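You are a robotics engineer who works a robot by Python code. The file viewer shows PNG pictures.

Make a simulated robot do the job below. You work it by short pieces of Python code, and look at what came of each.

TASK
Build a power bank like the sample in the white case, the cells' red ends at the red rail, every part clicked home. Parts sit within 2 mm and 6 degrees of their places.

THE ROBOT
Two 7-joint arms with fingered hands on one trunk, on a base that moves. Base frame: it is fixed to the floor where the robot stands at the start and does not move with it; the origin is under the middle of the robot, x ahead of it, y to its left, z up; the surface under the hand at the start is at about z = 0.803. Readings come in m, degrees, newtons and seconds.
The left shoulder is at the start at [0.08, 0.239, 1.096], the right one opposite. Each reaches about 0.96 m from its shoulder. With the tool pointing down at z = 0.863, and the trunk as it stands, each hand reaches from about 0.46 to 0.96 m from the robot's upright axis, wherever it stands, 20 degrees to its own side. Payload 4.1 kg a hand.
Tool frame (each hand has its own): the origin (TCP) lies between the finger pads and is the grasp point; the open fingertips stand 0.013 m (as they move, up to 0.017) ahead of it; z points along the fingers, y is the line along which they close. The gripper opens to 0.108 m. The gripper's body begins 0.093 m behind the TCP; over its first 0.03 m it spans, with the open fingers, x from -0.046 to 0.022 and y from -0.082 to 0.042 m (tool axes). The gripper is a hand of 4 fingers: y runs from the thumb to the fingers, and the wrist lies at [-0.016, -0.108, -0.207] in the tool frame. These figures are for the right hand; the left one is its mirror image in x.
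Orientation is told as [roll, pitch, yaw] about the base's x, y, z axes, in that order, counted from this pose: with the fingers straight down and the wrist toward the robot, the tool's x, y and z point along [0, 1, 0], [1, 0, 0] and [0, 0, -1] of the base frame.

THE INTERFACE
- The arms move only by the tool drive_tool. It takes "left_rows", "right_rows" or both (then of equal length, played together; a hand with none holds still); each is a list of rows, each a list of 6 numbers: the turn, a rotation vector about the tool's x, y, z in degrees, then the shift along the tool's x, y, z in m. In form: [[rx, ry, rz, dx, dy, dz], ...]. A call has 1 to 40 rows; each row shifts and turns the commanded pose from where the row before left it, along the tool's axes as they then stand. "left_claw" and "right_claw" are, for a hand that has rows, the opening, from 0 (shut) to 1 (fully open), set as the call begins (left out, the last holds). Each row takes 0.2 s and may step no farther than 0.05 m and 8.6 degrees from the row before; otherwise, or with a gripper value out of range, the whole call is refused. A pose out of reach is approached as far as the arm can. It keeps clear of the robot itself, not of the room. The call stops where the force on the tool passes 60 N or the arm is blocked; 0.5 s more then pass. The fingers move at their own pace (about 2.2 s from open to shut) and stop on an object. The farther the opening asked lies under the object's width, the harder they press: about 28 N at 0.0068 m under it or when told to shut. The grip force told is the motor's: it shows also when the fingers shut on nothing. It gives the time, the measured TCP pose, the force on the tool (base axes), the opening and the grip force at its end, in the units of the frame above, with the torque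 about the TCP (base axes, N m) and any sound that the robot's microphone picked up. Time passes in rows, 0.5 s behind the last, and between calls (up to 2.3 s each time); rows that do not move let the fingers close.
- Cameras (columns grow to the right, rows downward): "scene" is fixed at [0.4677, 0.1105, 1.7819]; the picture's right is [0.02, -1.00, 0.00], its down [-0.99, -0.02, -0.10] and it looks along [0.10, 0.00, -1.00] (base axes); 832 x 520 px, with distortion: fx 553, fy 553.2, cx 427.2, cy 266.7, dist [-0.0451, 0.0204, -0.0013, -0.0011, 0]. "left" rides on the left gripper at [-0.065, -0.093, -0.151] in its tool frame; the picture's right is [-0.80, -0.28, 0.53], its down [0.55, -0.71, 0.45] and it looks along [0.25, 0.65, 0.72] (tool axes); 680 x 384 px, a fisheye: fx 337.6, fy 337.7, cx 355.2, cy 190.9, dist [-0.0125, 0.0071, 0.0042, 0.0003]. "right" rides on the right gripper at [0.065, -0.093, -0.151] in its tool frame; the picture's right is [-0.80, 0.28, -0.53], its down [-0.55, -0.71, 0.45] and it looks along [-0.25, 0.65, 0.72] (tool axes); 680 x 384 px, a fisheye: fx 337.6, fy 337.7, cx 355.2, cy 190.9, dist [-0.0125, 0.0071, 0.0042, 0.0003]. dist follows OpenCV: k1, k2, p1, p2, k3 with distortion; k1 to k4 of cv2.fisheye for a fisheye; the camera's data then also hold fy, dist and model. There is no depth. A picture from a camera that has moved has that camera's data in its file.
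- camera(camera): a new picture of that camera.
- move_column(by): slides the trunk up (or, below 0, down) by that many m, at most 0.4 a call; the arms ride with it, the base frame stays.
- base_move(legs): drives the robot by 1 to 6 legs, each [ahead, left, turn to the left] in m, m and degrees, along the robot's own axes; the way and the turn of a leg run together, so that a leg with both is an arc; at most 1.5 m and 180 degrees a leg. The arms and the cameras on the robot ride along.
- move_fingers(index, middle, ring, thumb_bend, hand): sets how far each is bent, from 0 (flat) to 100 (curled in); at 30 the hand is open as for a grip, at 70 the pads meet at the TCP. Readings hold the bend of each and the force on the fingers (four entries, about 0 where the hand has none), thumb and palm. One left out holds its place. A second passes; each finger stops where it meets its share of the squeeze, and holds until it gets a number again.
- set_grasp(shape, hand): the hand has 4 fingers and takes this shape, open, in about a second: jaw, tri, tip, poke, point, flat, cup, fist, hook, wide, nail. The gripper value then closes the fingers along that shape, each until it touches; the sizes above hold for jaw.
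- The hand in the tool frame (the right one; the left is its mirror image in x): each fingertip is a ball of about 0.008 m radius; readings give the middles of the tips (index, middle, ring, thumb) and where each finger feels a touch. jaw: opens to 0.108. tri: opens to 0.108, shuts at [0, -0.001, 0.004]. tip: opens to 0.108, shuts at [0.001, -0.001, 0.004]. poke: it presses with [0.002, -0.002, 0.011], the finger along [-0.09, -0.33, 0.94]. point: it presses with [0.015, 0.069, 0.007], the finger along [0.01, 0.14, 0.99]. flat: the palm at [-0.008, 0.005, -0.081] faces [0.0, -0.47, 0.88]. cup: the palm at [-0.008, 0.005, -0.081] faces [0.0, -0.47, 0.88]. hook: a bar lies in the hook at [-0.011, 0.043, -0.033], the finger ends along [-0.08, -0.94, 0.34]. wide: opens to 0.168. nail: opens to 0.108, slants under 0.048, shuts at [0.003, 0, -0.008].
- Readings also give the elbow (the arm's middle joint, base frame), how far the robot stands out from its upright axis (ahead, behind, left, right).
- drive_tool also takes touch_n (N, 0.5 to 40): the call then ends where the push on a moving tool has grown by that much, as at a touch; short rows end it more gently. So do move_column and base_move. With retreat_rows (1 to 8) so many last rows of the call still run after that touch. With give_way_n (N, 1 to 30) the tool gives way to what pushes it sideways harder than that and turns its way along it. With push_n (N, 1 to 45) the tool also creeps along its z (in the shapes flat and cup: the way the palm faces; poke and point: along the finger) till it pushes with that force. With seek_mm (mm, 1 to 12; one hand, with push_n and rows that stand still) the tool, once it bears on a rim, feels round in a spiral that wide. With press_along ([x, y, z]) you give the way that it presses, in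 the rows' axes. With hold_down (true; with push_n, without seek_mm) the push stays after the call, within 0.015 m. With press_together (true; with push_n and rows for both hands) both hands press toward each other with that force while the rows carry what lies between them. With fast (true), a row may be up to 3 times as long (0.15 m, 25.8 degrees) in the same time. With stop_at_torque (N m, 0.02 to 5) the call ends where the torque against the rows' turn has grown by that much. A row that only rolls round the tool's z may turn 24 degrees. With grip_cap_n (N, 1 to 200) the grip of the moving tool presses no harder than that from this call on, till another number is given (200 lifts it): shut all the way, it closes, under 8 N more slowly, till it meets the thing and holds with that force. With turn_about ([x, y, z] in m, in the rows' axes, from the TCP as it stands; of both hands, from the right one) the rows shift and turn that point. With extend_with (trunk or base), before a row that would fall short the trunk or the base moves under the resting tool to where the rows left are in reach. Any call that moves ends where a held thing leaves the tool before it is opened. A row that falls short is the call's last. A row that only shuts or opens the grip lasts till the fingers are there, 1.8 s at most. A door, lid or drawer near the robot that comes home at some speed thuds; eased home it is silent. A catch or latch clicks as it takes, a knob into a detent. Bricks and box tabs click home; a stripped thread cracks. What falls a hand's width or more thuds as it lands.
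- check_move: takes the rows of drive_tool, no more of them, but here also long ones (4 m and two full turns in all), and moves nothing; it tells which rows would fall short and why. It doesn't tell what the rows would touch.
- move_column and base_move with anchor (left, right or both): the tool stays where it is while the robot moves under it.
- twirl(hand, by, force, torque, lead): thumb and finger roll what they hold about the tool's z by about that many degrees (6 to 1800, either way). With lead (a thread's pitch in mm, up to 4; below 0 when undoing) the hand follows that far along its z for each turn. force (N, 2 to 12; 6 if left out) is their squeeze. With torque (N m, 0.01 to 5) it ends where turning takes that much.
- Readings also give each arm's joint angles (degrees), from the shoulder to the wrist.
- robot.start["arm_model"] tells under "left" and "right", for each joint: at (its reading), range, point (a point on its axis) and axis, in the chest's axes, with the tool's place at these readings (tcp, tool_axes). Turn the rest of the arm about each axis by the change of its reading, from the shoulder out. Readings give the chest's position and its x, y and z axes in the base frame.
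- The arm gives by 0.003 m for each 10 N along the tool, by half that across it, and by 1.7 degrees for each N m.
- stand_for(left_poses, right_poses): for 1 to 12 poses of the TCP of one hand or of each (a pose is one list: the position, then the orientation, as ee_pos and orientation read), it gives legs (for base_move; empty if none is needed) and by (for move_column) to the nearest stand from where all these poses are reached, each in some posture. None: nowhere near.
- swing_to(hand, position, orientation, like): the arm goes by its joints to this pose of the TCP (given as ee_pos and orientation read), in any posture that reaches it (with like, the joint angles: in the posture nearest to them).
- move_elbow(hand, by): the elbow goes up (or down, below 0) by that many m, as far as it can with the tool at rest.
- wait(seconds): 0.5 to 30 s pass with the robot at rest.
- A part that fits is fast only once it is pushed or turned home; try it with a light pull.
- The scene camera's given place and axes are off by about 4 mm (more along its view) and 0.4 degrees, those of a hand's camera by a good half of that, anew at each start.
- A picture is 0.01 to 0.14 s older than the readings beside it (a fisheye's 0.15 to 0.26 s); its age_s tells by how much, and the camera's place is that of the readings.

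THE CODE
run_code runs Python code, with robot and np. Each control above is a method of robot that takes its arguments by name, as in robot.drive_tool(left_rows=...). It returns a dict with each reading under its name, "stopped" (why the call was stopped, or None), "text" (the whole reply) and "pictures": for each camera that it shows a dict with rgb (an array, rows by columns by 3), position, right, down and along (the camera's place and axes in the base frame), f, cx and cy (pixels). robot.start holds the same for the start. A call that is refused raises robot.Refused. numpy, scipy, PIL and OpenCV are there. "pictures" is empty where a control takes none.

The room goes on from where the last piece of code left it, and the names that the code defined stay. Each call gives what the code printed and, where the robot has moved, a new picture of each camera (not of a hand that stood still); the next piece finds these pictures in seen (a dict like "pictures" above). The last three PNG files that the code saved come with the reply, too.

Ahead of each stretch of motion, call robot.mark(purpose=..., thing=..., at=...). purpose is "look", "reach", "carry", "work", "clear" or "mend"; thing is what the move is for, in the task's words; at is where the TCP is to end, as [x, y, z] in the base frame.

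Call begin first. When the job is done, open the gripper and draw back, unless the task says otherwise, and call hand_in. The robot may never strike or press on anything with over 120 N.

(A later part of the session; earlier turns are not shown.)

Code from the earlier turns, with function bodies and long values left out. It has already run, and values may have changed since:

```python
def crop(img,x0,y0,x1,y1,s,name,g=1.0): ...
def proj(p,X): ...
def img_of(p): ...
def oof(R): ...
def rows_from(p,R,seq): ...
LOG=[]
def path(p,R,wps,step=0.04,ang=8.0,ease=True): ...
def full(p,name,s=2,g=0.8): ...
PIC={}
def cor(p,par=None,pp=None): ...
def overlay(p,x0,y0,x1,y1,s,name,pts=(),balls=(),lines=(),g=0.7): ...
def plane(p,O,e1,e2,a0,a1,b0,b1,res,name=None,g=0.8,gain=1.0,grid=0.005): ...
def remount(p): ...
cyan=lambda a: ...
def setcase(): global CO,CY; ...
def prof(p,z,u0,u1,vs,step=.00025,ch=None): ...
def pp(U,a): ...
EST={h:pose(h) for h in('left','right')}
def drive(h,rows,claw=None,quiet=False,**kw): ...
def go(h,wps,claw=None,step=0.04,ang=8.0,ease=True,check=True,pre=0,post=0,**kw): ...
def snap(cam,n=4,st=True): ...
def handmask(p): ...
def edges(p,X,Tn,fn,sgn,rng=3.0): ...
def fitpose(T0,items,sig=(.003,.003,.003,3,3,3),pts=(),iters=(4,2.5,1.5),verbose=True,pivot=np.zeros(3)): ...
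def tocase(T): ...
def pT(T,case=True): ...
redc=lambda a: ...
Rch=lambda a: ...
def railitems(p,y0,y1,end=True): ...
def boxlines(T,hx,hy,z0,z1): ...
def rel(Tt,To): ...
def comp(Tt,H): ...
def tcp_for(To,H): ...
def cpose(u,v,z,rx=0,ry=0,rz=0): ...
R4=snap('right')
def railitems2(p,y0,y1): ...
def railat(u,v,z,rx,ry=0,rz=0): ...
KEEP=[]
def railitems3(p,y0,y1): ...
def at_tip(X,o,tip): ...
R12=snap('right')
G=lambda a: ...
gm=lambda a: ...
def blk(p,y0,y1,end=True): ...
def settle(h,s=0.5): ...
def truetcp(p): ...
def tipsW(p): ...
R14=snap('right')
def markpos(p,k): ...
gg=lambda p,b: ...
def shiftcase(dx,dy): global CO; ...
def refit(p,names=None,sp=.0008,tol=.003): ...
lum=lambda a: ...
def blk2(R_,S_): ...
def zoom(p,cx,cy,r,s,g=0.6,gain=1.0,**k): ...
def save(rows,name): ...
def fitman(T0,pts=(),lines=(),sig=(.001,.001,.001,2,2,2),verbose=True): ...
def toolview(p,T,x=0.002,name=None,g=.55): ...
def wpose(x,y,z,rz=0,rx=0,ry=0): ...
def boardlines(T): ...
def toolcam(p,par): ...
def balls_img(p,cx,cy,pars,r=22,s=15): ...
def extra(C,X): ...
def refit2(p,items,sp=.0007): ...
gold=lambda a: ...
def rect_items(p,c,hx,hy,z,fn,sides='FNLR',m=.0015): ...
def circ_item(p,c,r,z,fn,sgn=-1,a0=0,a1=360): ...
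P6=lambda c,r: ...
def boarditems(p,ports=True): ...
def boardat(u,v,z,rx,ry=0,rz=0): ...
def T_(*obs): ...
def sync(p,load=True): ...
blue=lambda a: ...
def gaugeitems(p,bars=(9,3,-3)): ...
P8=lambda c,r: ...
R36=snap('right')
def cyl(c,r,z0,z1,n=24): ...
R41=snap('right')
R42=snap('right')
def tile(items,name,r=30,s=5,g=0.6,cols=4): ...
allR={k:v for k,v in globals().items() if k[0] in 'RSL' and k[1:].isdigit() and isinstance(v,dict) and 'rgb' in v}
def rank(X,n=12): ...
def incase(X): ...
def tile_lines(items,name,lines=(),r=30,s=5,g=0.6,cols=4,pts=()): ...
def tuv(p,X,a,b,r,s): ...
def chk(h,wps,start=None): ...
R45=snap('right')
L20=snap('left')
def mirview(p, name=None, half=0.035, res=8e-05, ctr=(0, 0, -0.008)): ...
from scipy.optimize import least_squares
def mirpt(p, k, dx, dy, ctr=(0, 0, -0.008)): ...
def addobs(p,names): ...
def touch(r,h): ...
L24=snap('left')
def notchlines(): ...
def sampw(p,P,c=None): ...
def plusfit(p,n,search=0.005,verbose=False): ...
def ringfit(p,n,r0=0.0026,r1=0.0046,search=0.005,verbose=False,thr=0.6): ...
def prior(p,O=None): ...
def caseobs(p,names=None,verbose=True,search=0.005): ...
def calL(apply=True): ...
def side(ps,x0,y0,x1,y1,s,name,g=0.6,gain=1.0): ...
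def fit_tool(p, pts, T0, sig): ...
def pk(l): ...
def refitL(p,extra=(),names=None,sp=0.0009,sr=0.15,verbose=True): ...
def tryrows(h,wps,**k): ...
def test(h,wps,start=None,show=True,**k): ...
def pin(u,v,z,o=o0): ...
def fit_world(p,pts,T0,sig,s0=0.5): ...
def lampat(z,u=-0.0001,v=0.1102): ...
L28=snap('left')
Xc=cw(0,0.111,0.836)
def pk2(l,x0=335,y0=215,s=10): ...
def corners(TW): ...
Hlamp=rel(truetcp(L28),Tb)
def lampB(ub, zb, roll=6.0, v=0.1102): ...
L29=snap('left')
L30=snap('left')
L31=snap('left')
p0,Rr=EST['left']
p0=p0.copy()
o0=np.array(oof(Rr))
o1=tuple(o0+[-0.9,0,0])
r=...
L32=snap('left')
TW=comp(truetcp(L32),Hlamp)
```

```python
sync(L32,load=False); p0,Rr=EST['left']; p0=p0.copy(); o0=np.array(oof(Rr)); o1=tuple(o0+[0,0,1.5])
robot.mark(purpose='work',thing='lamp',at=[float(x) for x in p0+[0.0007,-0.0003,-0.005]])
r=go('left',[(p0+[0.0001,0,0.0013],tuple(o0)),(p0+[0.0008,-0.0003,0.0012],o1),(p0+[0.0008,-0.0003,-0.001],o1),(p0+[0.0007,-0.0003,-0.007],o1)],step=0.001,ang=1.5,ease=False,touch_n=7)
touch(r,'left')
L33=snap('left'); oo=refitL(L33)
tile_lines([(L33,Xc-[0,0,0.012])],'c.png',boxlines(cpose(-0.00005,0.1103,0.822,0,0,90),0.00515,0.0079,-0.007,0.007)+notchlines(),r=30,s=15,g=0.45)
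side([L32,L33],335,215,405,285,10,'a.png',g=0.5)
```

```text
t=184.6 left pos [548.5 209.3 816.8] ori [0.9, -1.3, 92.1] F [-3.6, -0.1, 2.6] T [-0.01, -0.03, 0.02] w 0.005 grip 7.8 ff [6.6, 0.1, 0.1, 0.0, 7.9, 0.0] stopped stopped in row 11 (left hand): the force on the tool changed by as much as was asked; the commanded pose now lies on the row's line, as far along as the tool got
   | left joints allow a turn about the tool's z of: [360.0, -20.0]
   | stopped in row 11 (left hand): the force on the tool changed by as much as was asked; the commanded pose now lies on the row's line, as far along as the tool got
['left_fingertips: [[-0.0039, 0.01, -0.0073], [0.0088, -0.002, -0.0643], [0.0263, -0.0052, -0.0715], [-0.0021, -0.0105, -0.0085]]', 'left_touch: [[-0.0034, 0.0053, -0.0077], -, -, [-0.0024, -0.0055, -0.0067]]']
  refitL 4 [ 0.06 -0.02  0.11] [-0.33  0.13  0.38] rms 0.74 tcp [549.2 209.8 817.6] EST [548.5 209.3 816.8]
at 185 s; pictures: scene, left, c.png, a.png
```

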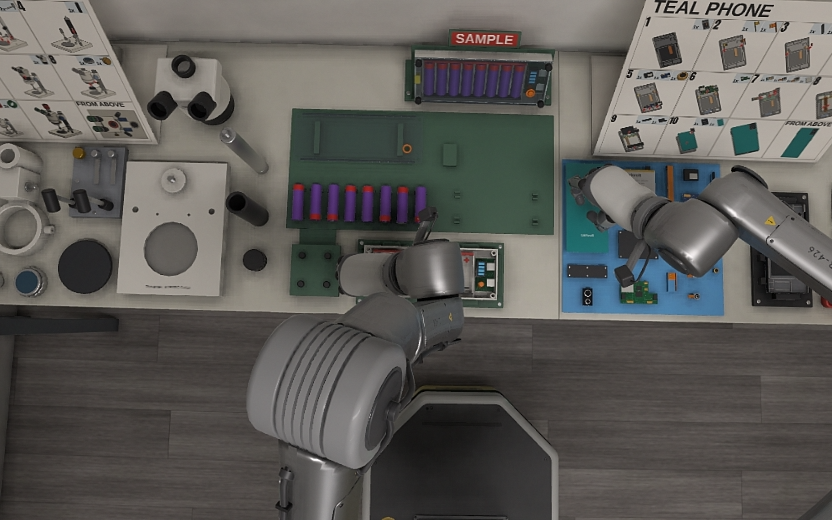

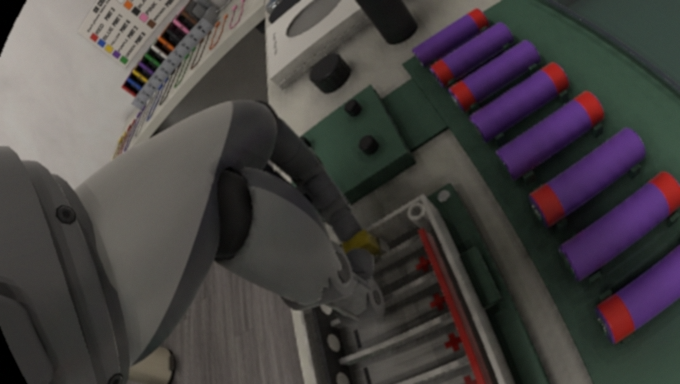

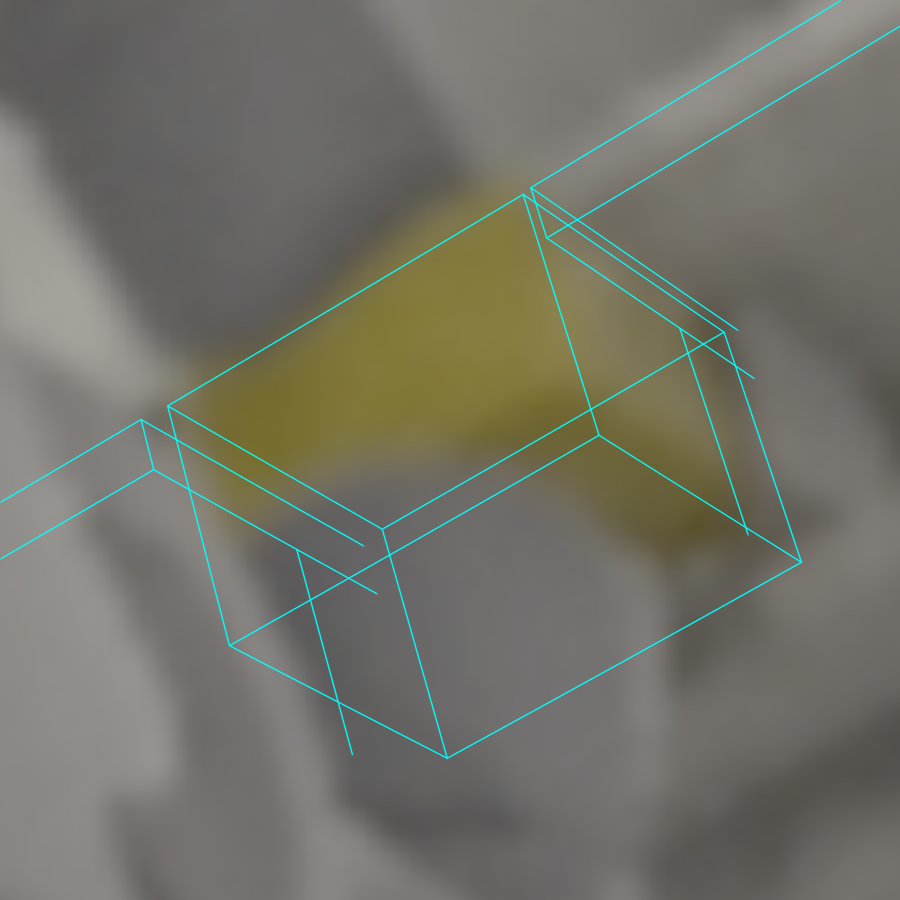

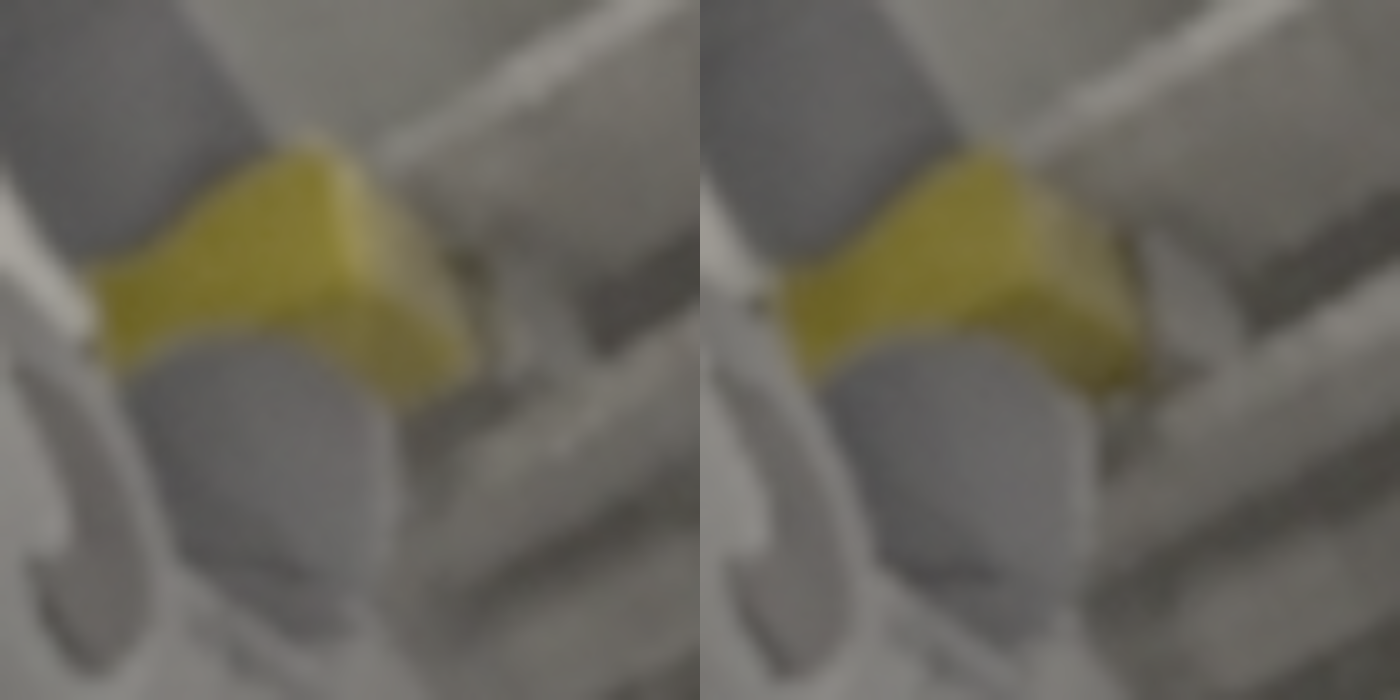

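```python
sync(L33,load=False); p0,Rr=EST['left']; p0=p0.copy(); o0=np.array(oof(Rr)); o1=tuple(o0+[0,2.0,-0.5])
r=go('left',[(p0+[-0.0009,-0.0005,-0.0003],o1),(p0+[-0.0009,-0.0005,-0.0035],o1)],step=0.001,ang=1.5,ease=False,touch_n=8)
touch(r,'left')
L34=snap('left'); oo=refitL(L34)
tile_lines([(L34,Xc-[0,0,0.012])],'c.png',boxlines(cpose(-0.00005,0.1103,0.822,0,0,90),0.00515,0.0079,-0.007,0.007)+notchlines(),r=30,s=15,g=0.45)
```

```text
t=186.6 left pos [548.4 209.3 817.2] ori [0.8, 0.5, 92.2] F [-2.8, 0.8, 8.4] T [0.0, -0.08, -0.01] w 0.0078 grip 8.1 ff [8.6, 0.0, 0.0, 0.0, 13.6, 0.0] stopped None
   | left joints allow a turn about the tool's z of: [360.0, -30.0]
   | heard: snap
['left_fingertips: [[-0.0029, 0.0103, -0.0087], [0.0088, -0.002, -0.0643], [0.0263, -0.0052, -0.0715], [-0.0022, -0.0114, -0.0104]]', 'left_touch: [[-0.0022, 0.0062, -0.0067], -, -, [-0.0044, -0.0058, -0.0048]]', 'heard: snap']
  refitL 4 [0.05 0.   0.08] [-0.81 -0.24 -0.63] rms 0.63 tcp [548.6 209.3 817.1] EST [548.3 209.3 814.1]
at 187 s; pictures: scene, c.png
```

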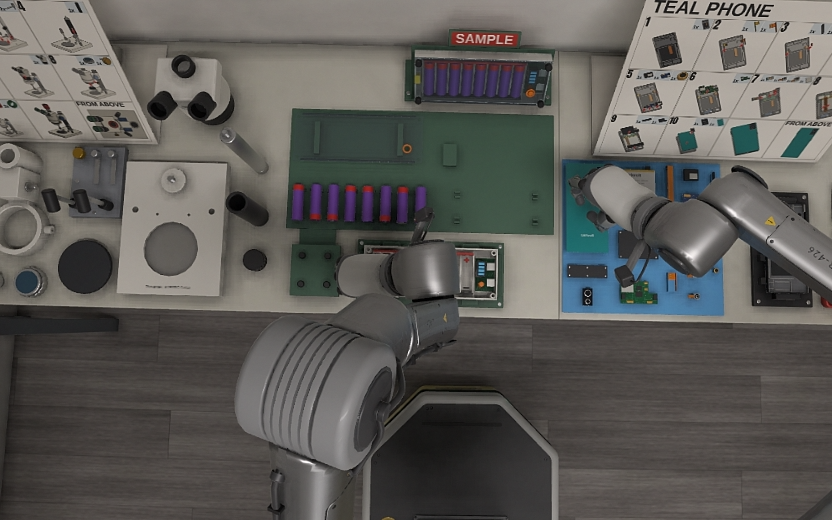

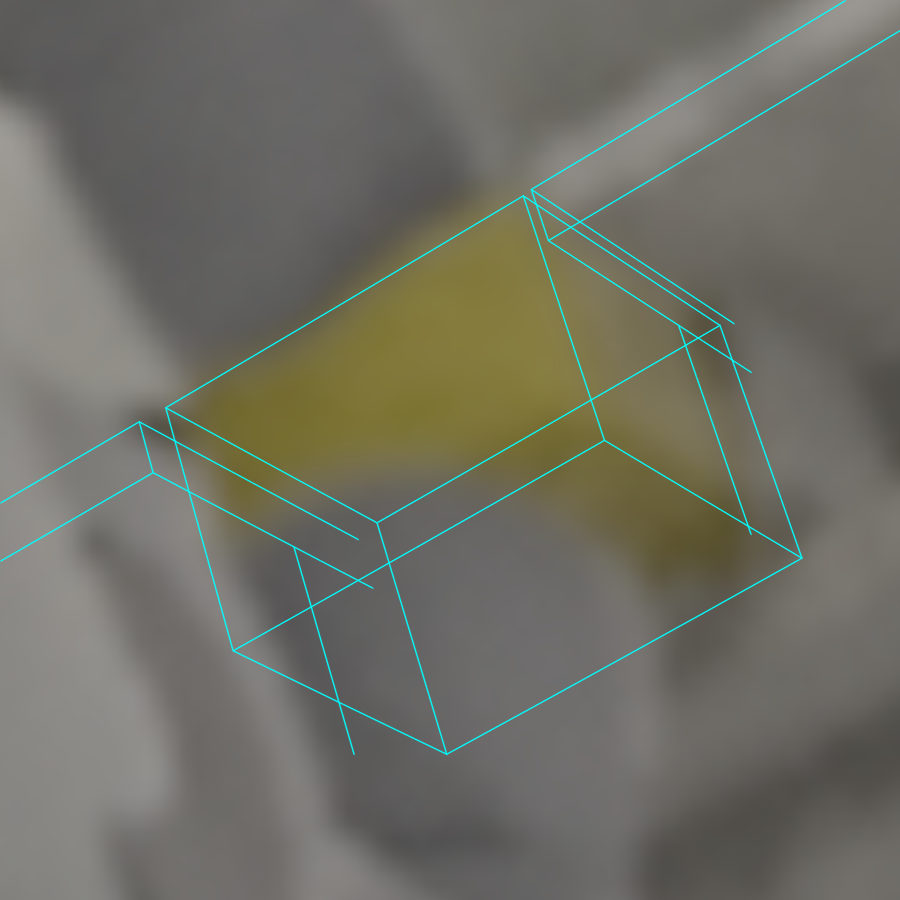

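```python
from scipy.ndimage import map_coordinates, gaussian_filter1d
def cellsil(c,a,r,h,o,n_side=9,n_arc=9):
    """silhouette points (3D) and a second point just inside, for cylinder seen from o"""
    a=a/np.linalg.norm(a); w=o-c; wa=w@a; wp=w-wa*a; D=np.linalg.norm(wp); e1=wp/D; e2=np.cross(a,e1)
    t=np.arccos(r/D); P=[];Q=[];K=[]
    for s in (1,-1):
        d=np.cos(t)*e1+s*np.sin(t)*e2
        for l in np.linspace(-0.62,0.62,n_side)*h: P.append(c+l*a+r*d); Q.append(c+l*a+(r-0.001)*d); K.append(0)
    for s in (1,-1):
        facing=s*wa>h
        angs=np.linspace(-0.7,0.7,n_arc)*(t if not facing else np.pi-t)+(np.pi if facing else 0)
        for g in angs:
            d=np.cos(g)*e1+np.sin(g)*e2; P.append(c+s*h*a+r*d); Q.append(c+s*h*a+r*(np.cos(g+0.02)*e1+np.sin(g+0.02)*e2)); K.append(s)
    return np.array(P),np.array(Q),np.array(K)
def cellf(p):
    if 'cf' not in p:
        im=img_of(p).astype(float); p['cf']=(im[...,0]-im[...,1])
    return p['cf']
def cell_edges(p,c,a,r,h,w=3.0,minstep=18,ends=(1,-1),sides=True):
    cc=cor(p); o=np.array(cc['position']); P,Q,K=cellsil(c,a,r,h,o)
    U=proj(cc,P); U2=proj(cc,Q); C=proj(cc,c); H,W=p['rgb'].shape[:2]; out=[]
    Ua=proj(cc,P+0.001*a)
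    for i in range(len(P)):
        if (K[i]==0 and not sides) or (K[i]!=0 and K[i] not in ends): continue
        t=(Ua[i]-U[i]) if K[i]==0 else (U2[i]-U[i]); t/=np.linalg.norm(t); n=np.array([t[1],-t[0]])
        ref=(U[i]-U2[i]) if K[i]==0 else (U[i]-C)
        if n@ref<0: n=-n
        s=np.arange(-w-1.5,w+1.51,0.1); pts=U[i]+s[:,None]*n
        if pts.min()<1 or pts[:,0].max()>W-2 or pts[:,1].max()>H-2: continue
        f=map_coordinates(cellf(p),[pts[:,1],pts[:,0]],order=1); g=-np.gradient(gaussian_filter1d(f,4))
        j=15+np.argmax(g[15:-15]); step=f[max(j-20,0)]-f[min(j+20,len(f)-1)]
        if step<minstep or j in (15,len(s)-16) or f[min(j+25,len(f)-1)]>6: continue
        lo,hi=max(j-18,0),min(j+19,len(s)); gg=np.clip(g[lo:hi]-0.3*g[j],0,None); sj=(gg*s[lo:hi]).sum()/gg.sum()
        out.append((i,U[i]+sj*n,n))
    return out
def cellaxis(yaw,pitch=0): return np.array([np.cos(yaw)*np.cos(pitch),np.sin(yaw)*np.cos(pitch),np.sin(pitch)])
def fitcell(ps,x0,sig,w=(4,2.5,1.5),verbose=True,**k):
    # x: cx,cy,cz,yaw,pitch,r,h
    x=np.array(x0,float)
    for ww in w:
        E=[(p,cell_edges(p,x[:3],cellaxis(x[3],x[4]),x[5],x[6],ww,**k)) for p in ps]; E=[e for e in E if e[1]]
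        def fun(y):
            res=[]
            for p,e in E:
                cc=cor(p); P,_,_=cellsil(y[:3],cellaxis(y[3],y[4]),y[5],y[6],np.array(cc['position'])); U=proj(cc,P)
                res+=[(U[i]-uv)@n/0.5 for i,uv,n in e]
            return np.r_[res,(y-np.array(x0))/np.array(sig)]
        s=least_squares(fun,x,x_scale=1e-3,loss='soft_l1'); x=s.x
    if verbose: print((x[:3]*1000).round(1),'yaw',np.degrees(x[3:5]).round(2),'D,L',(x[5:]*2000).round(2),'n',[len(e[1]) for e in E],'rms px',(0.5*np.std(s.fun[:-7])).round(2))
    return x
ys=[0.334,0.303,0.272,0.241,0.210,0.179,0.149,0.117]
PS=[L20,L24,L28,L33,R41,R42,R45,R4,R12,R14,R36]
CELLS=[fitcell(PS,[0.674,y,0.813,0,0,0.009,0.0325],[0.01,0.01,0.005,0.1,0.02,0.001,0.002],w=(6,3,2)) for y in ys]
def cell_lines(x):
    a=cellaxis(x[3],x[4]); e1=np.cross(a,[0,0,1]); e1/=np.linalg.norm(e1); e2=np.cross(e1,a); L=[]
    g=np.linspace(0,2*np.pi,25)
    for s in (1,-1):
        P=[x[:3]+s*x[6]*a+x[5]*(np.cos(t)*e1+np.sin(t)*e2) for t in g]; L+=[(P[i],P[i+1]) for i in range(24)]
    return L
LL=sum([cell_lines(x) for x in CELLS],[])
overlay(L28,400,10,680,340,4,'a.png',lines=LL,g=0.6)
overlay(R41,0,60,130,220,7,'b.png',lines=LL,g=0.6)
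```

```text
[673.9 335.  813.4] yaw [ 0.4 -0.4] D,L [17.17 61.4 ] n [18, 21, 19, 6, 14, 13] rms px 0.49
[674.9 304.  812.5] yaw [-1.51  1.58] D,L [17.59 61.73] n [14, 24, 18, 17, 23, 32, 12] rms px 0.57
[674.5 272.9 812.5] yaw [-1.41  1.36] D,L [17.86 61.47] n [27, 23, 25, 23, 33, 33, 13] rms px 0.53
[673.2 242.3 813.5] yaw [-0.27 -0.22] D,L [17.86 60.56] n [30, 25, 25, 21, 28, 27, 9, 13] rms px 0.53
[672.9 211.3 813.7] yaw [-0.27 -0.6 ] D,L [17.85 60.62] n [29, 26, 26, 23, 27, 27, 12, 20] rms px 0.54
[673.7 179.6 813.1] yaw [-0.71  0.65] D,L [18.02 60.52] n [27, 26, 25, 24, 9, 32, 28, 17, 29] rms px 0.55
[672.6 149.6 813.7] yaw [-0.64 -0.1 ] D,L [17.97 59.91] n [30, 34, 31, 22, 27, 22, 15, 27, 27, 27, 27] rms px 0.53
[672.7 117.7 813.2] yaw [-0.73  0.71] D,L [18.05 61.39] n [27, 15, 14, 13, 27, 27, 18, 19, 20, 27, 34] rms px 0.53
at 187 s; pictures: a.png, b.png
```

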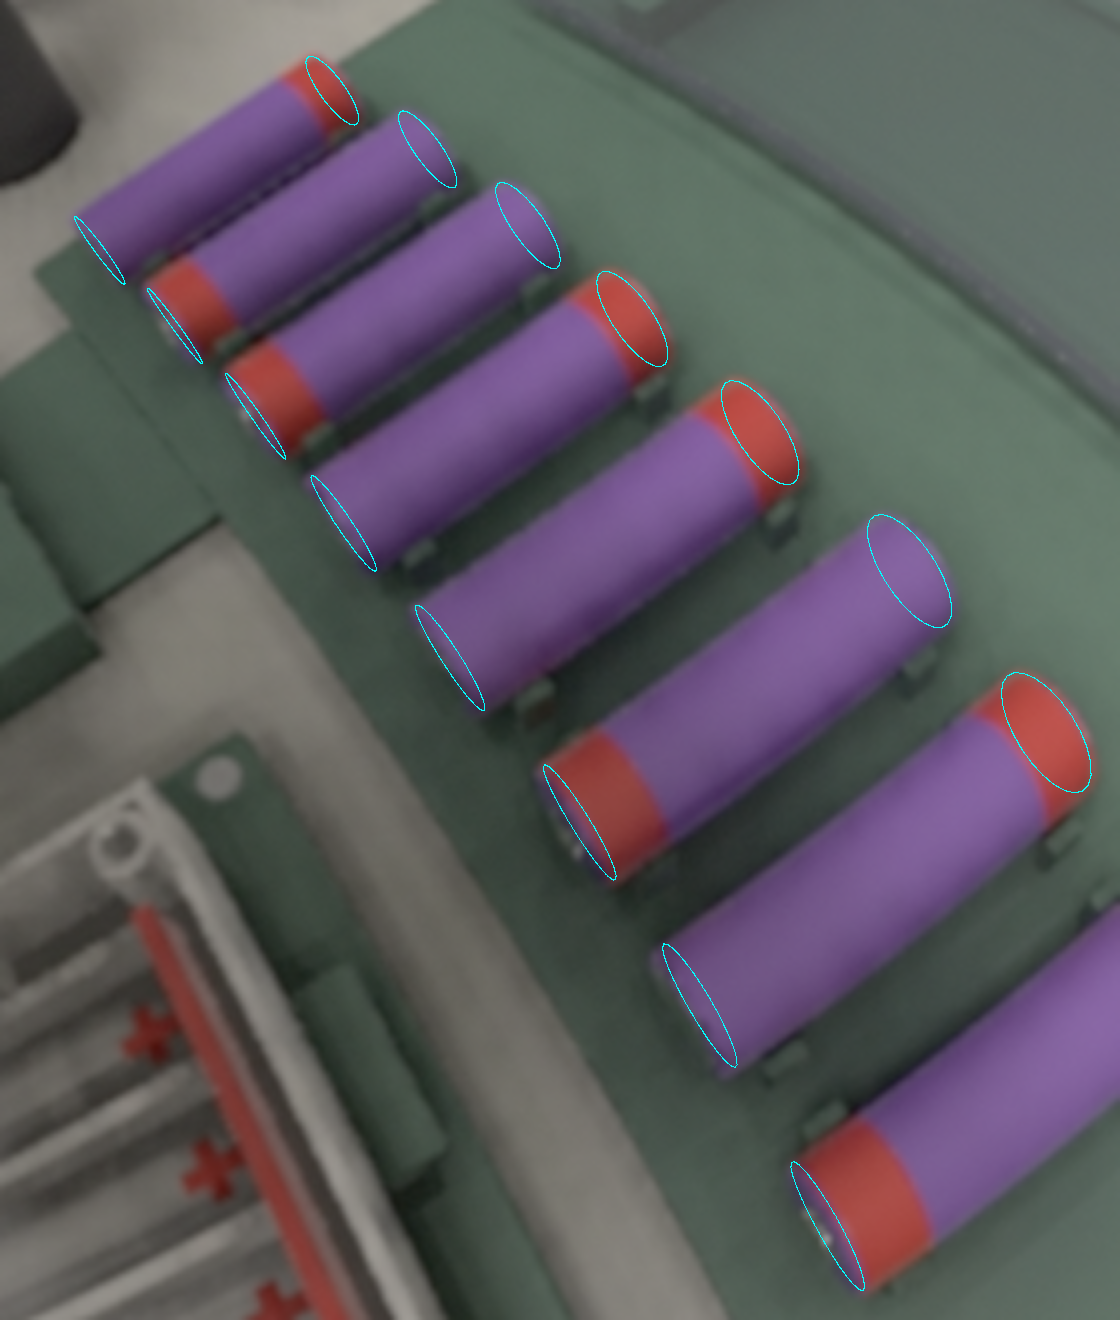

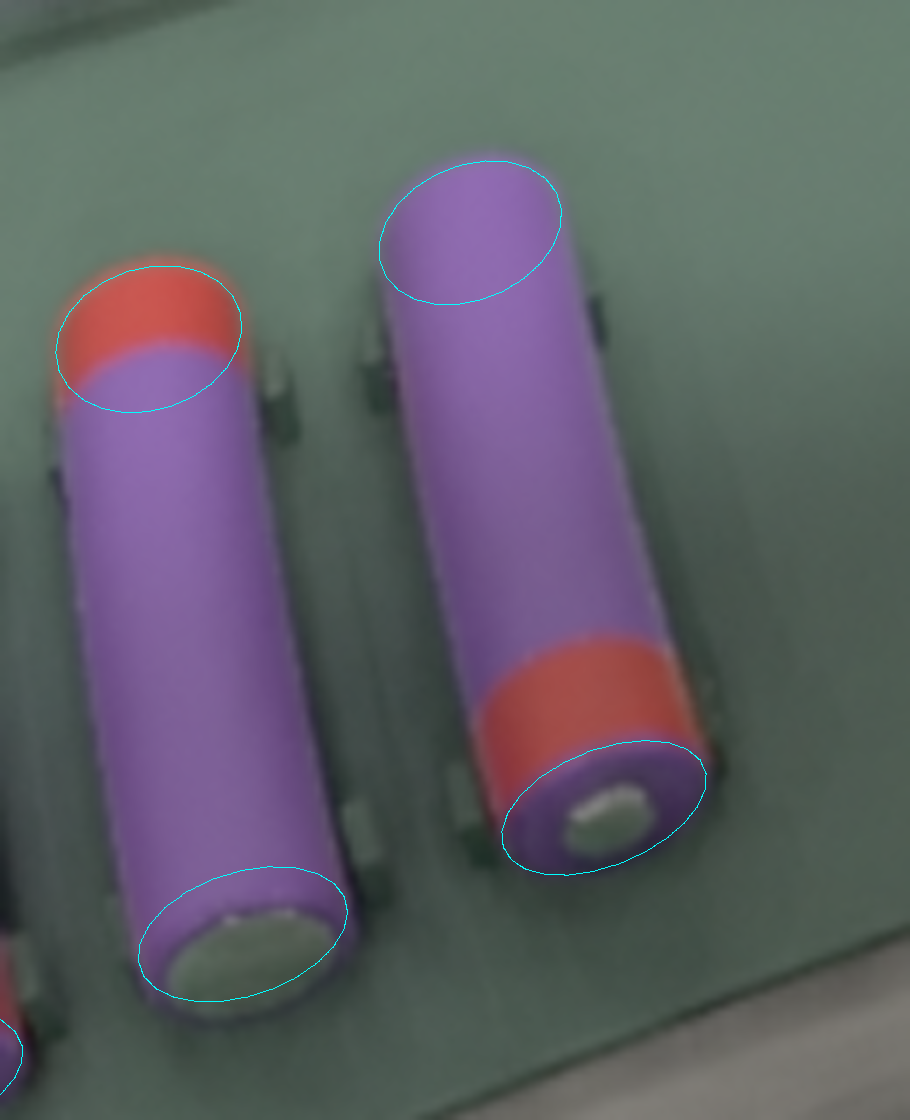

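```python
def prof(p,A,B,n=200,off=(0,0,0),k=3):
    t=np.linspace(0,1,n); P=np.array([np.array(A)+(np.array(B)-np.array(A))*t[:,None]+np.array(off)*j for j in np.linspace(-1,1,k)])
    return sampw(p,P)[0].mean(0)
for i in (4,5,6,7):
    x=CELLS[i]; c=np.array([0.6735,x[1],0.8133]); a=cellaxis(np.radians(-0.6))
    for nm,p in [('L24',L24),('L33',L33),('R41',R41),('R14',R14),('L20',L20),('R4',R4)]:
        s=np.linspace(0.026,0.038,121); out=[]
        # far end: top generator silhouette
        o=np.array(cor(p)['position']); w=o-c; wp=w-(w@a)*a; e1=wp/np.linalg.norm(wp)
        f=prof(p,c+0.009*e1+0.026*a,c+0.009*e1+0.038*a,121,off=(0,0.0005,0)); g=-np.gradient(gaussian_filter1d(f[:,0]-f[:,1],3))
        uv=proj(cor(p),c+0.035*a)
        if not(5<uv[0]<675 and 5<uv[1]<379): continue
        gg=np.clip(g-0.4*g.max(),0,None)
        print(i,nm,'far',round(673.5+1000*(gg*s).sum()/gg.sum(),1),end=' | ')
    print()
a_=plane(L24,np.array([0.6735,0.16,0.8133]),np.array([1.,0,0]),np.array([0,1.,0]),-0.042,0.042,-0.06,0.035,0.0001,'a.png',g=0.55)
a_=plane(R41,np.array([0.6735,0.135,0.8133]),np.array([1.,0,0]),np.array([0,1.,0]),-0.046,0.046,-0.035,0.035,0.0001,'b.png',g=0.55)
```

```text
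4 L24 far 703.3 | 4 L33 far 702.7 | 4 R14 far 703.1 | 4 L20 far 704.2 | 4 R4 far 703.3 | 
5 L24 far 704.2 | 5 L33 far 703.6 | 5 R14 far 704.1 | 5 L20 far 705.0 | 5 R4 far 704.1 | 
6 L24 far 702.8 | 6 R41 far 703.4 | 6 R14 far 702.7 | 6 L20 far 703.5 | 6 R4 far 702.9 | 
7 R41 far 704.0 | 7 R14 far 703.5 | 7 L20 far 704.2 | 7 R4 far 703.6 |
at 187 s; pictures: a.png, b.png
```

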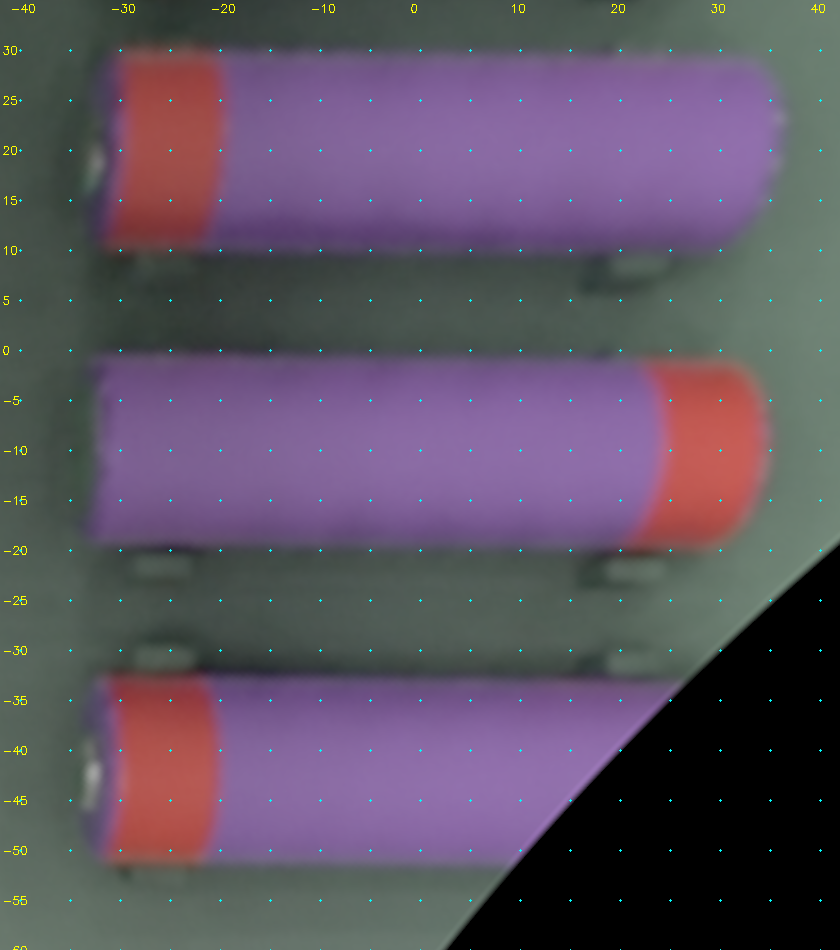

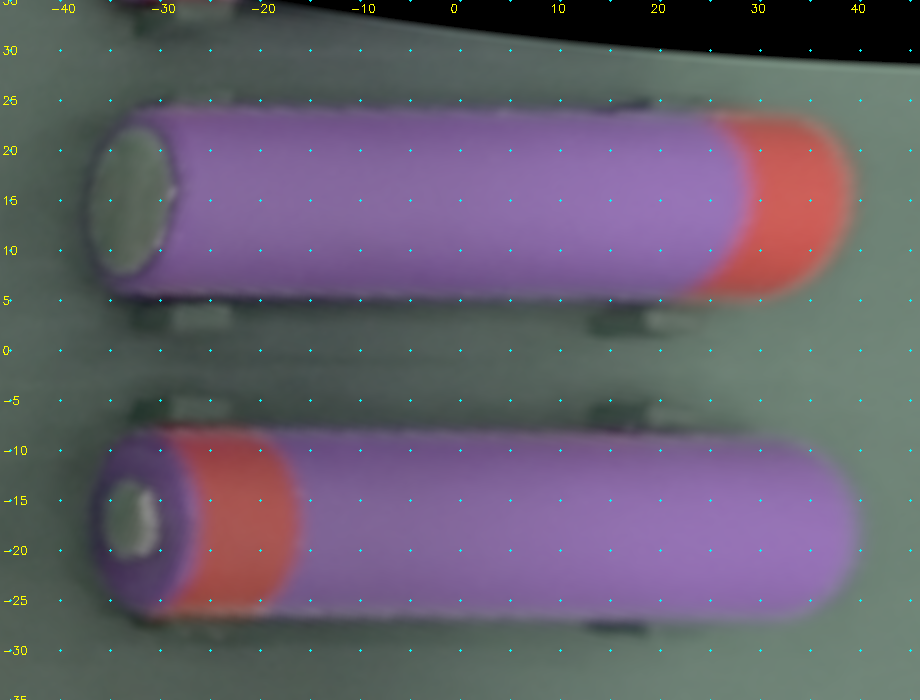

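```python
import re
seen_=set()
for t in LOG:
    for h in ('right','left'):
        m=re.search(h+r'_width: ([\d.]+)',t); s=re.search(h+r'_shape: (\w+)',t); f=re.search(h+r'_fingertips: (.*)',t)
        if m and s and f and float(m.group(1))>0.03:
            k=(h,s.group(1),round(float(m.group(1)),3))
            if k not in seen_: seen_.add(k); ft=eval(f.group(1)); print(k,ft[0],ft[3],ft[1],ft[2])
for k,p in allR.items():
    if 'tips' in p and p['tips'][0][1]>0.022 and p['cam']=='right': print(k,np.array(p['tips'])[[0,3]].tolist())
```

```text
('left', 'jaw', 0.107) [-0.0095, 0.0606, 0.0036] [0.0073, -0.0607, 0.0023] [0.0095, 0.062, 0.0045] [0.0281, 0.0629, 0.0002]
('right', 'tip', 0.053) [0.0, 0.0344, 0.0035] [-0.0029, -0.0336, 0.003] [-0.0091, -0.0043, -0.0505] [-0.0275, -0.0075, -0.0598]
('right', 'tip', 0.052) [-0.0007, 0.0334, 0.0049] [-0.0035, -0.0338, 0.0026] [-0.0091, -0.0043, -0.0505] [-0.0275, -0.0075, -0.0598]
('right', 'tip', 0.034) [0.0011, 0.0194, 0.0025] [-0.0011, -0.0222, 0.0026] [-0.0092, -0.0039, -0.0565] [-0.027, -0.0068, -0.0646]
('right', 'tip', 0.05) [0.0003, 0.0331, 0.0044] [-0.0036, -0.0337, 0.0037] [-0.0089, -0.004, -0.0511] [-0.0263, -0.0065, -0.0598]
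('right', 'tip', 0.038) [0.0001, 0.0246, 0.004] [-0.0018, -0.0301, 0.0025] [-0.0091, -0.0039, -0.0538] [-0.0268, -0.0067, -0.0631]
('right', 'nail', 0.051) [-0.0004, 0.0309, -0.008] [-0.0024, -0.0332, -0.007] [-0.0098, -0.004, -0.0507] [-0.0268, -0.0069, -0.0608]
('right', 'nail', 0.048) [0.0, 0.0313, -0.0079] [-0.0024, -0.0314, -0.0093] [-0.0098, -0.004, -0.0507] [-0.0269, -0.0078, -0.0598]
('right', 'nail', 0.037) [0.0011, 0.0254, -0.0085] [-0.001, -0.0271, -0.0098] [-0.0098, -0.0036, -0.0619] [-0.0273, -0.006, -0.0682]
('right', 'nail', 0.033) [0.0013, 0.0236, -0.0081] [-0.0012, -0.0265, -0.0094] [-0.0098, -0.0036, -0.0619] [-0.0273, -0.006, -0.0682]
('right', 'nail', 0.047) [-0.0001, 0.0309, -0.0074] [-0.0019, -0.0319, -0.0093] [-0.0094, -0.0038, -0.052] [-0.0277, -0.0081, -0.0604]
('right', 'nail', 0.036) [0.0006, 0.0261, -0.007] [-0.0011, -0.0269, -0.0096] [-0.0097, -0.0031, -0.052] [-0.0275, -0.0068, -0.0605]
R22 [[0.0, 0.0344, 0.0035], [-0.0029, -0.0336, 0.003]]
R24 [[0.0004, 0.0332, 0.0052], [-0.0036, -0.0337, 0.0037]]
R25 [[0.0001, 0.0246, 0.004], [-0.0018, -0.0301, 0.0025]]
R27 [[0.0, 0.0313, -0.0079], [-0.0024, -0.0314, -0.0093]]
R28 [[0.0011, 0.0254, -0.0085], [-0.001, -0.0271, -0.0098]]
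R29 [[0.0013, 0.0236, -0.0081], [-0.0012, -0.0265, -0.0094]]
R30 [[0.0013, 0.0236, -0.0081], [-0.0012, -0.0265, -0.0094]]
R31 [[0.001, 0.0227, -0.0085], [-0.0002, -0.026, -0.0084]]
R32 [[-0.0001, 0.0309, -0.0074], [-0.0019, -0.0319, -0.0093]]
at 187 s; pictures: none, as the robot has not moved
```

```python
CY_=[0.3350,0.3040,0.2729,0.2422,0.2112,0.1799,0.1494,0.1178]
CX_=[0.6725+(y-0.133)*0.0105 for y in CY_]; CZ_=0.8133
sync(L34); p0,Rr=EST['left']; p0=p0.copy(); o0=tuple(oof(Rr)); print(p0,o0)
oC0=(10,0,1.6)
Hc=np.array([0.0025,0,0.0095])
g0=at_tip(np.array([CX_[0],CY_[0],CZ_]),oC0,Hc); print(g0)
wps=[(p0+[0,0,0.004],o0),(p0+[0,0,0.014],o0),(p0+[0.004,0.004,0.048],(0,0,86)),((0.615,0.275,0.882),(5,0,40)),(g0+[-0.006,-0.009,0.04],(10,0,4)),(g0+[0,-0.004,0.022],oC0)]
test('left',wps,step=0.035)
```

```text
[0.5486 0.2093 0.8153] (np.float64(0.8641550844479652), np.float64(0.647948941512085), np.float64(92.24976608580236))
[0.6747 0.3309 0.8222]
15 every row is in reach
at 187 s; pictures: scene
```

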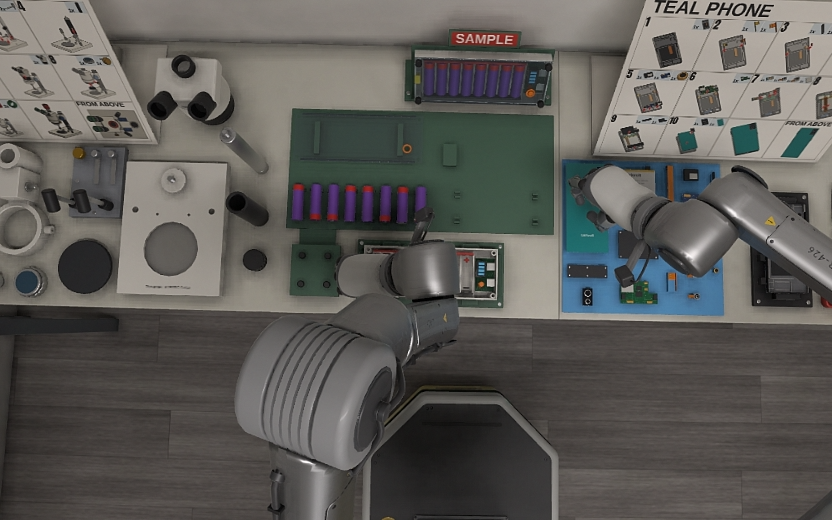

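```python
rows=rows_from(p0,Rr,path(p0,Rr,wps,step=0.035)); print(np.round(np.array(rows)[:5,3:]*1000,1))
rows=[[0,0,0,0,0,-0.0025]]+rows
robot.mark(purpose='clear',thing='lamp',at=[float(x) for x in wps[2][0]])
r=go('left',wps[:3],claw=0.2,step=0.012,pre=1)
robot.mark(purpose='reach',thing='cell',at=[float(x) for x in g0])
r=go('left',wps[3:],claw=0.72,step=0.04)
L35=snap('left'); oo=refitL(L35)
print(L35['tips']); print([l for l in r['text'].split('\n') if 'left_joint' in l or 'left_elbow' in l])
full(L35,'a.png',s=2)
```

```text
[[  0.2  -0.2 -16.2]
 [ -3.    2.9 -30.3]
 [ -6.5   7.3  -7.5]
 [ -7.2  10.7  -4.9]
 [ -6.5  13.   -3.5]]
t=190.6 left pos [551.5 214.9 862.1] ori [0.2, 0.2, 85.7] F [0.3, -0.7, 0.4] T [0.01, -0.05, -0.01] w 0.0209 grip 0.2 ff [0.1, 0.0, 0.0, 0.0, 0.1, 0.0] stopped None
   | left joints allow a turn about the tool's z of: [130.0, -40.0]
t=194.2 left pos [674.8 324.4 843.1] ori [9.7, 0.0, 1.4] F [0.3, -0.2, 0.1] T [0.01, 0.02, 0.02] w 0.0769 grip 0.0 ff [0.0, 0.0, 0.0, 0.0, 0.1, 0.0] stopped None
   | left joints allow a turn about the tool's z of: [40.0, -120.0]
  refitL 1 [ 0.01 -0.01 -0.01] [ 0.24  0.67 -0.11] rms 0.1 tcp [676.2 323.8 843.3] EST [674.7 326.9 844.2]
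[[-0.0013  0.0471  0.0039]
 [ 0.0094 -0.004  -0.0512]
 [ 0.0275 -0.0068 -0.0602]
 [ 0.0052 -0.0473  0.002 ]]
['left_joint angles: [100.6, 69.5, -124.8, 114.8, 43.0, -47.2, 90.4]', 'left_elbow: [0.3436, 0.4932, 1.229]']
at 195 s; pictures: scene, left, a.png
```

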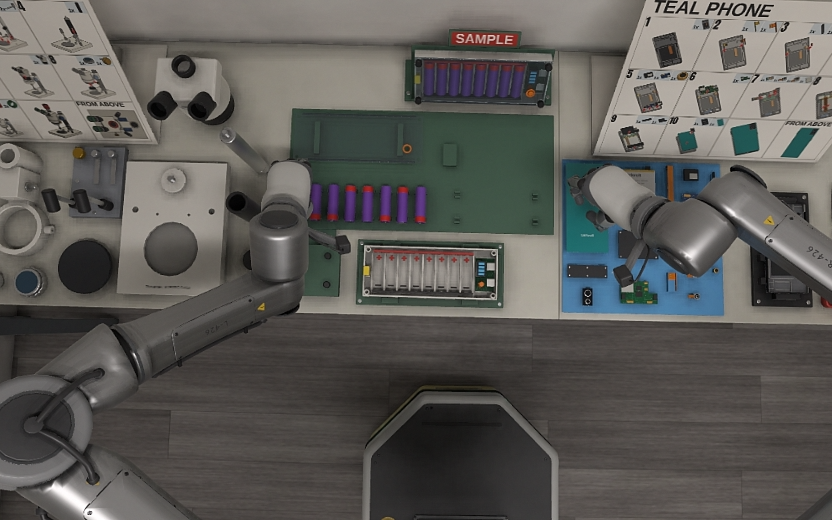

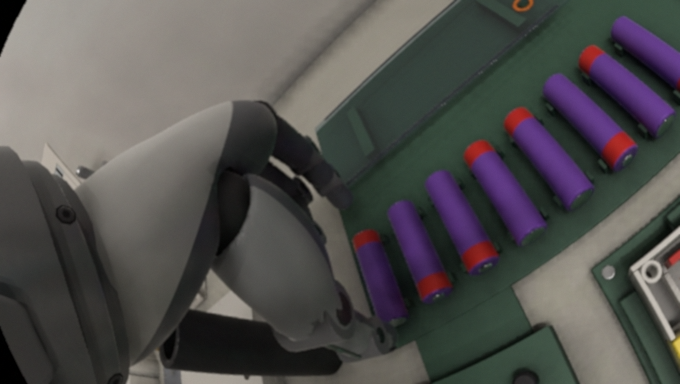

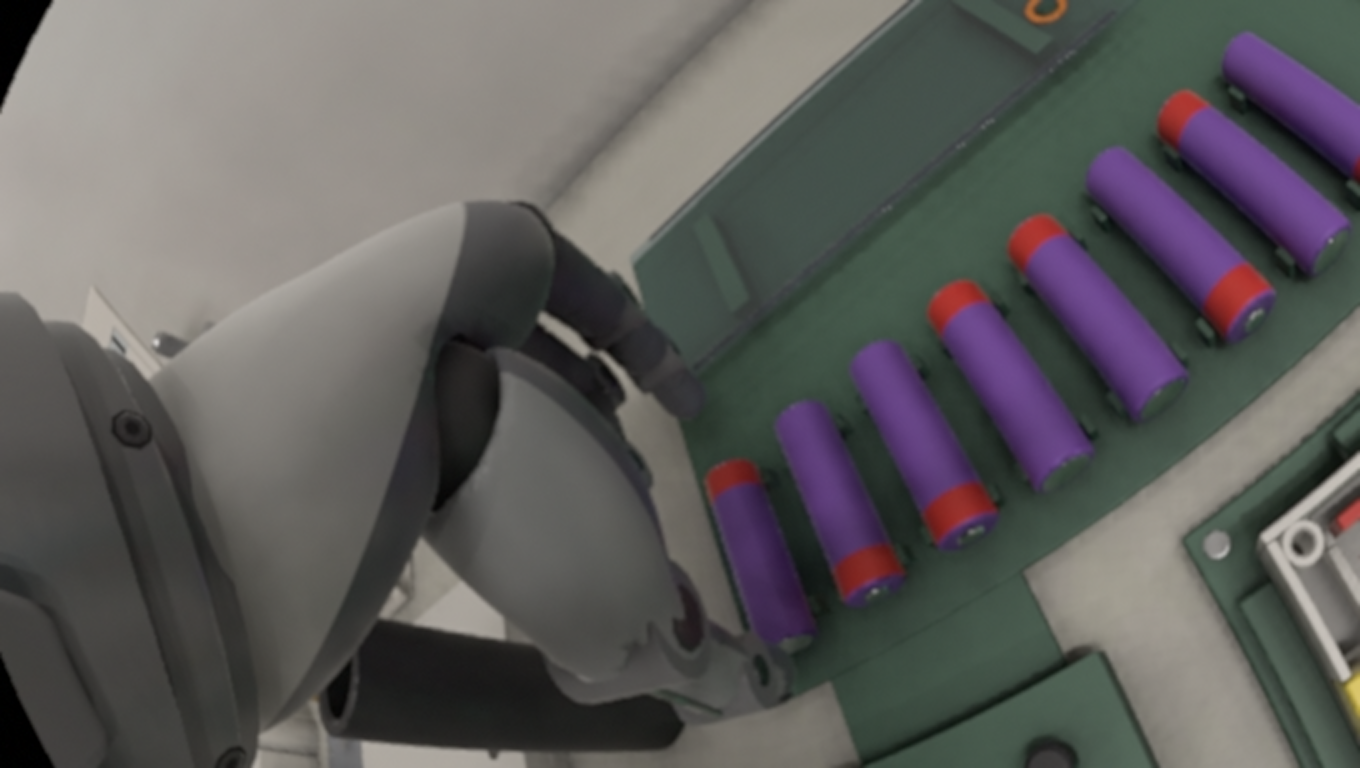

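```python
REDFAR=[1,0,0,1,1,0,1,0]
def cellmodel(i):
    far=CX_[i]+(0.0308 if REDFAR[i] else 0.0314)
    return np.array([far-0.0315,CY_[i],CZ_,np.radians(-0.6),0,0.009,0.0315])
def refitC(p,idx,marks=True,sp=0.001,sr=0.15,verbose=True):
    PIC[id(p)]=prior(p); KEEP.append(p); pr=PIC[id(p)].copy(); d=np.zeros(6)
    oo=caseobs(p,None,verbose=False) if marks else []
    for ww in (5,2.5):
        E=[]
        for i in idx:
            x=cellmodel(i); e=cell_edges(p,x[:3],cellaxis(x[3]),x[5],x[6],ww,ends=(1,) if p['position'][0]<x[0] else (-1,))
            if e: E.append((x,e))
        def fun(d):
            cc=cor(p,None,pr+d); res=[]
            for x,e in E:
                P,_,_=cellsil(x[:3],cellaxis(x[3]),x[5],x[6],np.array(cc['position'])); U=proj(cc,P); res+=[(U[i]-uv)@n/1.5 for i,uv,n in e]
            for o in oo: res+=list((proj(cc,o[1])-o[2])/o[3])
            return np.r_[res,d[:3]/np.radians(sr),d[3:]/sp]
        s=least_squares(fun,d,x_scale=1e-3,loss='soft_l1'); d=s.x; PIC[id(p)]=pr+d
    if verbose: print('  refitC',[len(e) for x,e in E],len(oo),np.degrees(d[:3]).round(2),(d[3:]*1000).round(2),'rms',np.sqrt(np.mean(s.fun[:-6]**2)).round(2),'tcp',(truetcp(p)[0]*1000).round(1),'EST',(EST['left'][0]*1000).round(1))
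refitC(L35,range(8))
for i in range(4): fitcell([L35],cellmodel(i),[0.003,0.003,0.0002,0.05,0.002,0.0003,0.0001],ends=(1,)); print('   model',(cellmodel(i)[:3]*1000).round(1))
tw=tipsW(L35); print(tw[[0,3]])
overlay(L35,320,140,560,384,4,'a.png',lines=sum([cell_lines(cellmodel(i)) for i in range(4)],[]),balls=[(tw[0],0.008),(tw[3],0.008)],g=0.6)
S21=snap('scene'); crop(img_of(S21),345,225,515,320,8,'b.png',g=0.8)
```

```text
refitC [16, 22, 27, 27, 24, 18, 19, 15] 1 [ 0.01 -0.1  -0.06] [ 0.57  0.43 -0.02] rms 0.42 tcp [676.5 323.5 843.3] EST [674.7 326.9 844.2]
[673.7 335.5 813.3] yaw [-0.42 -0.  ] D,L [18.18 63.  ] n [16] rms px 0.21
   model [673.9 335.  813.3]
[674.4 303.8 813.3] yaw [-0.71 -0.  ] D,L [17.94 63.  ] n [22] rms px 0.33
   model [674.2 304.  813.3]
[674.1 272.7 813.3] yaw [-0.73  0.  ] D,L [17.95 63.  ] n [27] rms px 0.33
   model [673.9 272.9 813.3]
[672.6 242.6 813.3] yaw [-0.71 -0.  ] D,L [18.13 63.  ] n [27] rms px 0.17
   model [672.9 242.2 813.3]
[[0.7236 0.324  0.8393]
 [0.6291 0.3279 0.8423]]
at 195 s; pictures: scene, a.png, b.png
```

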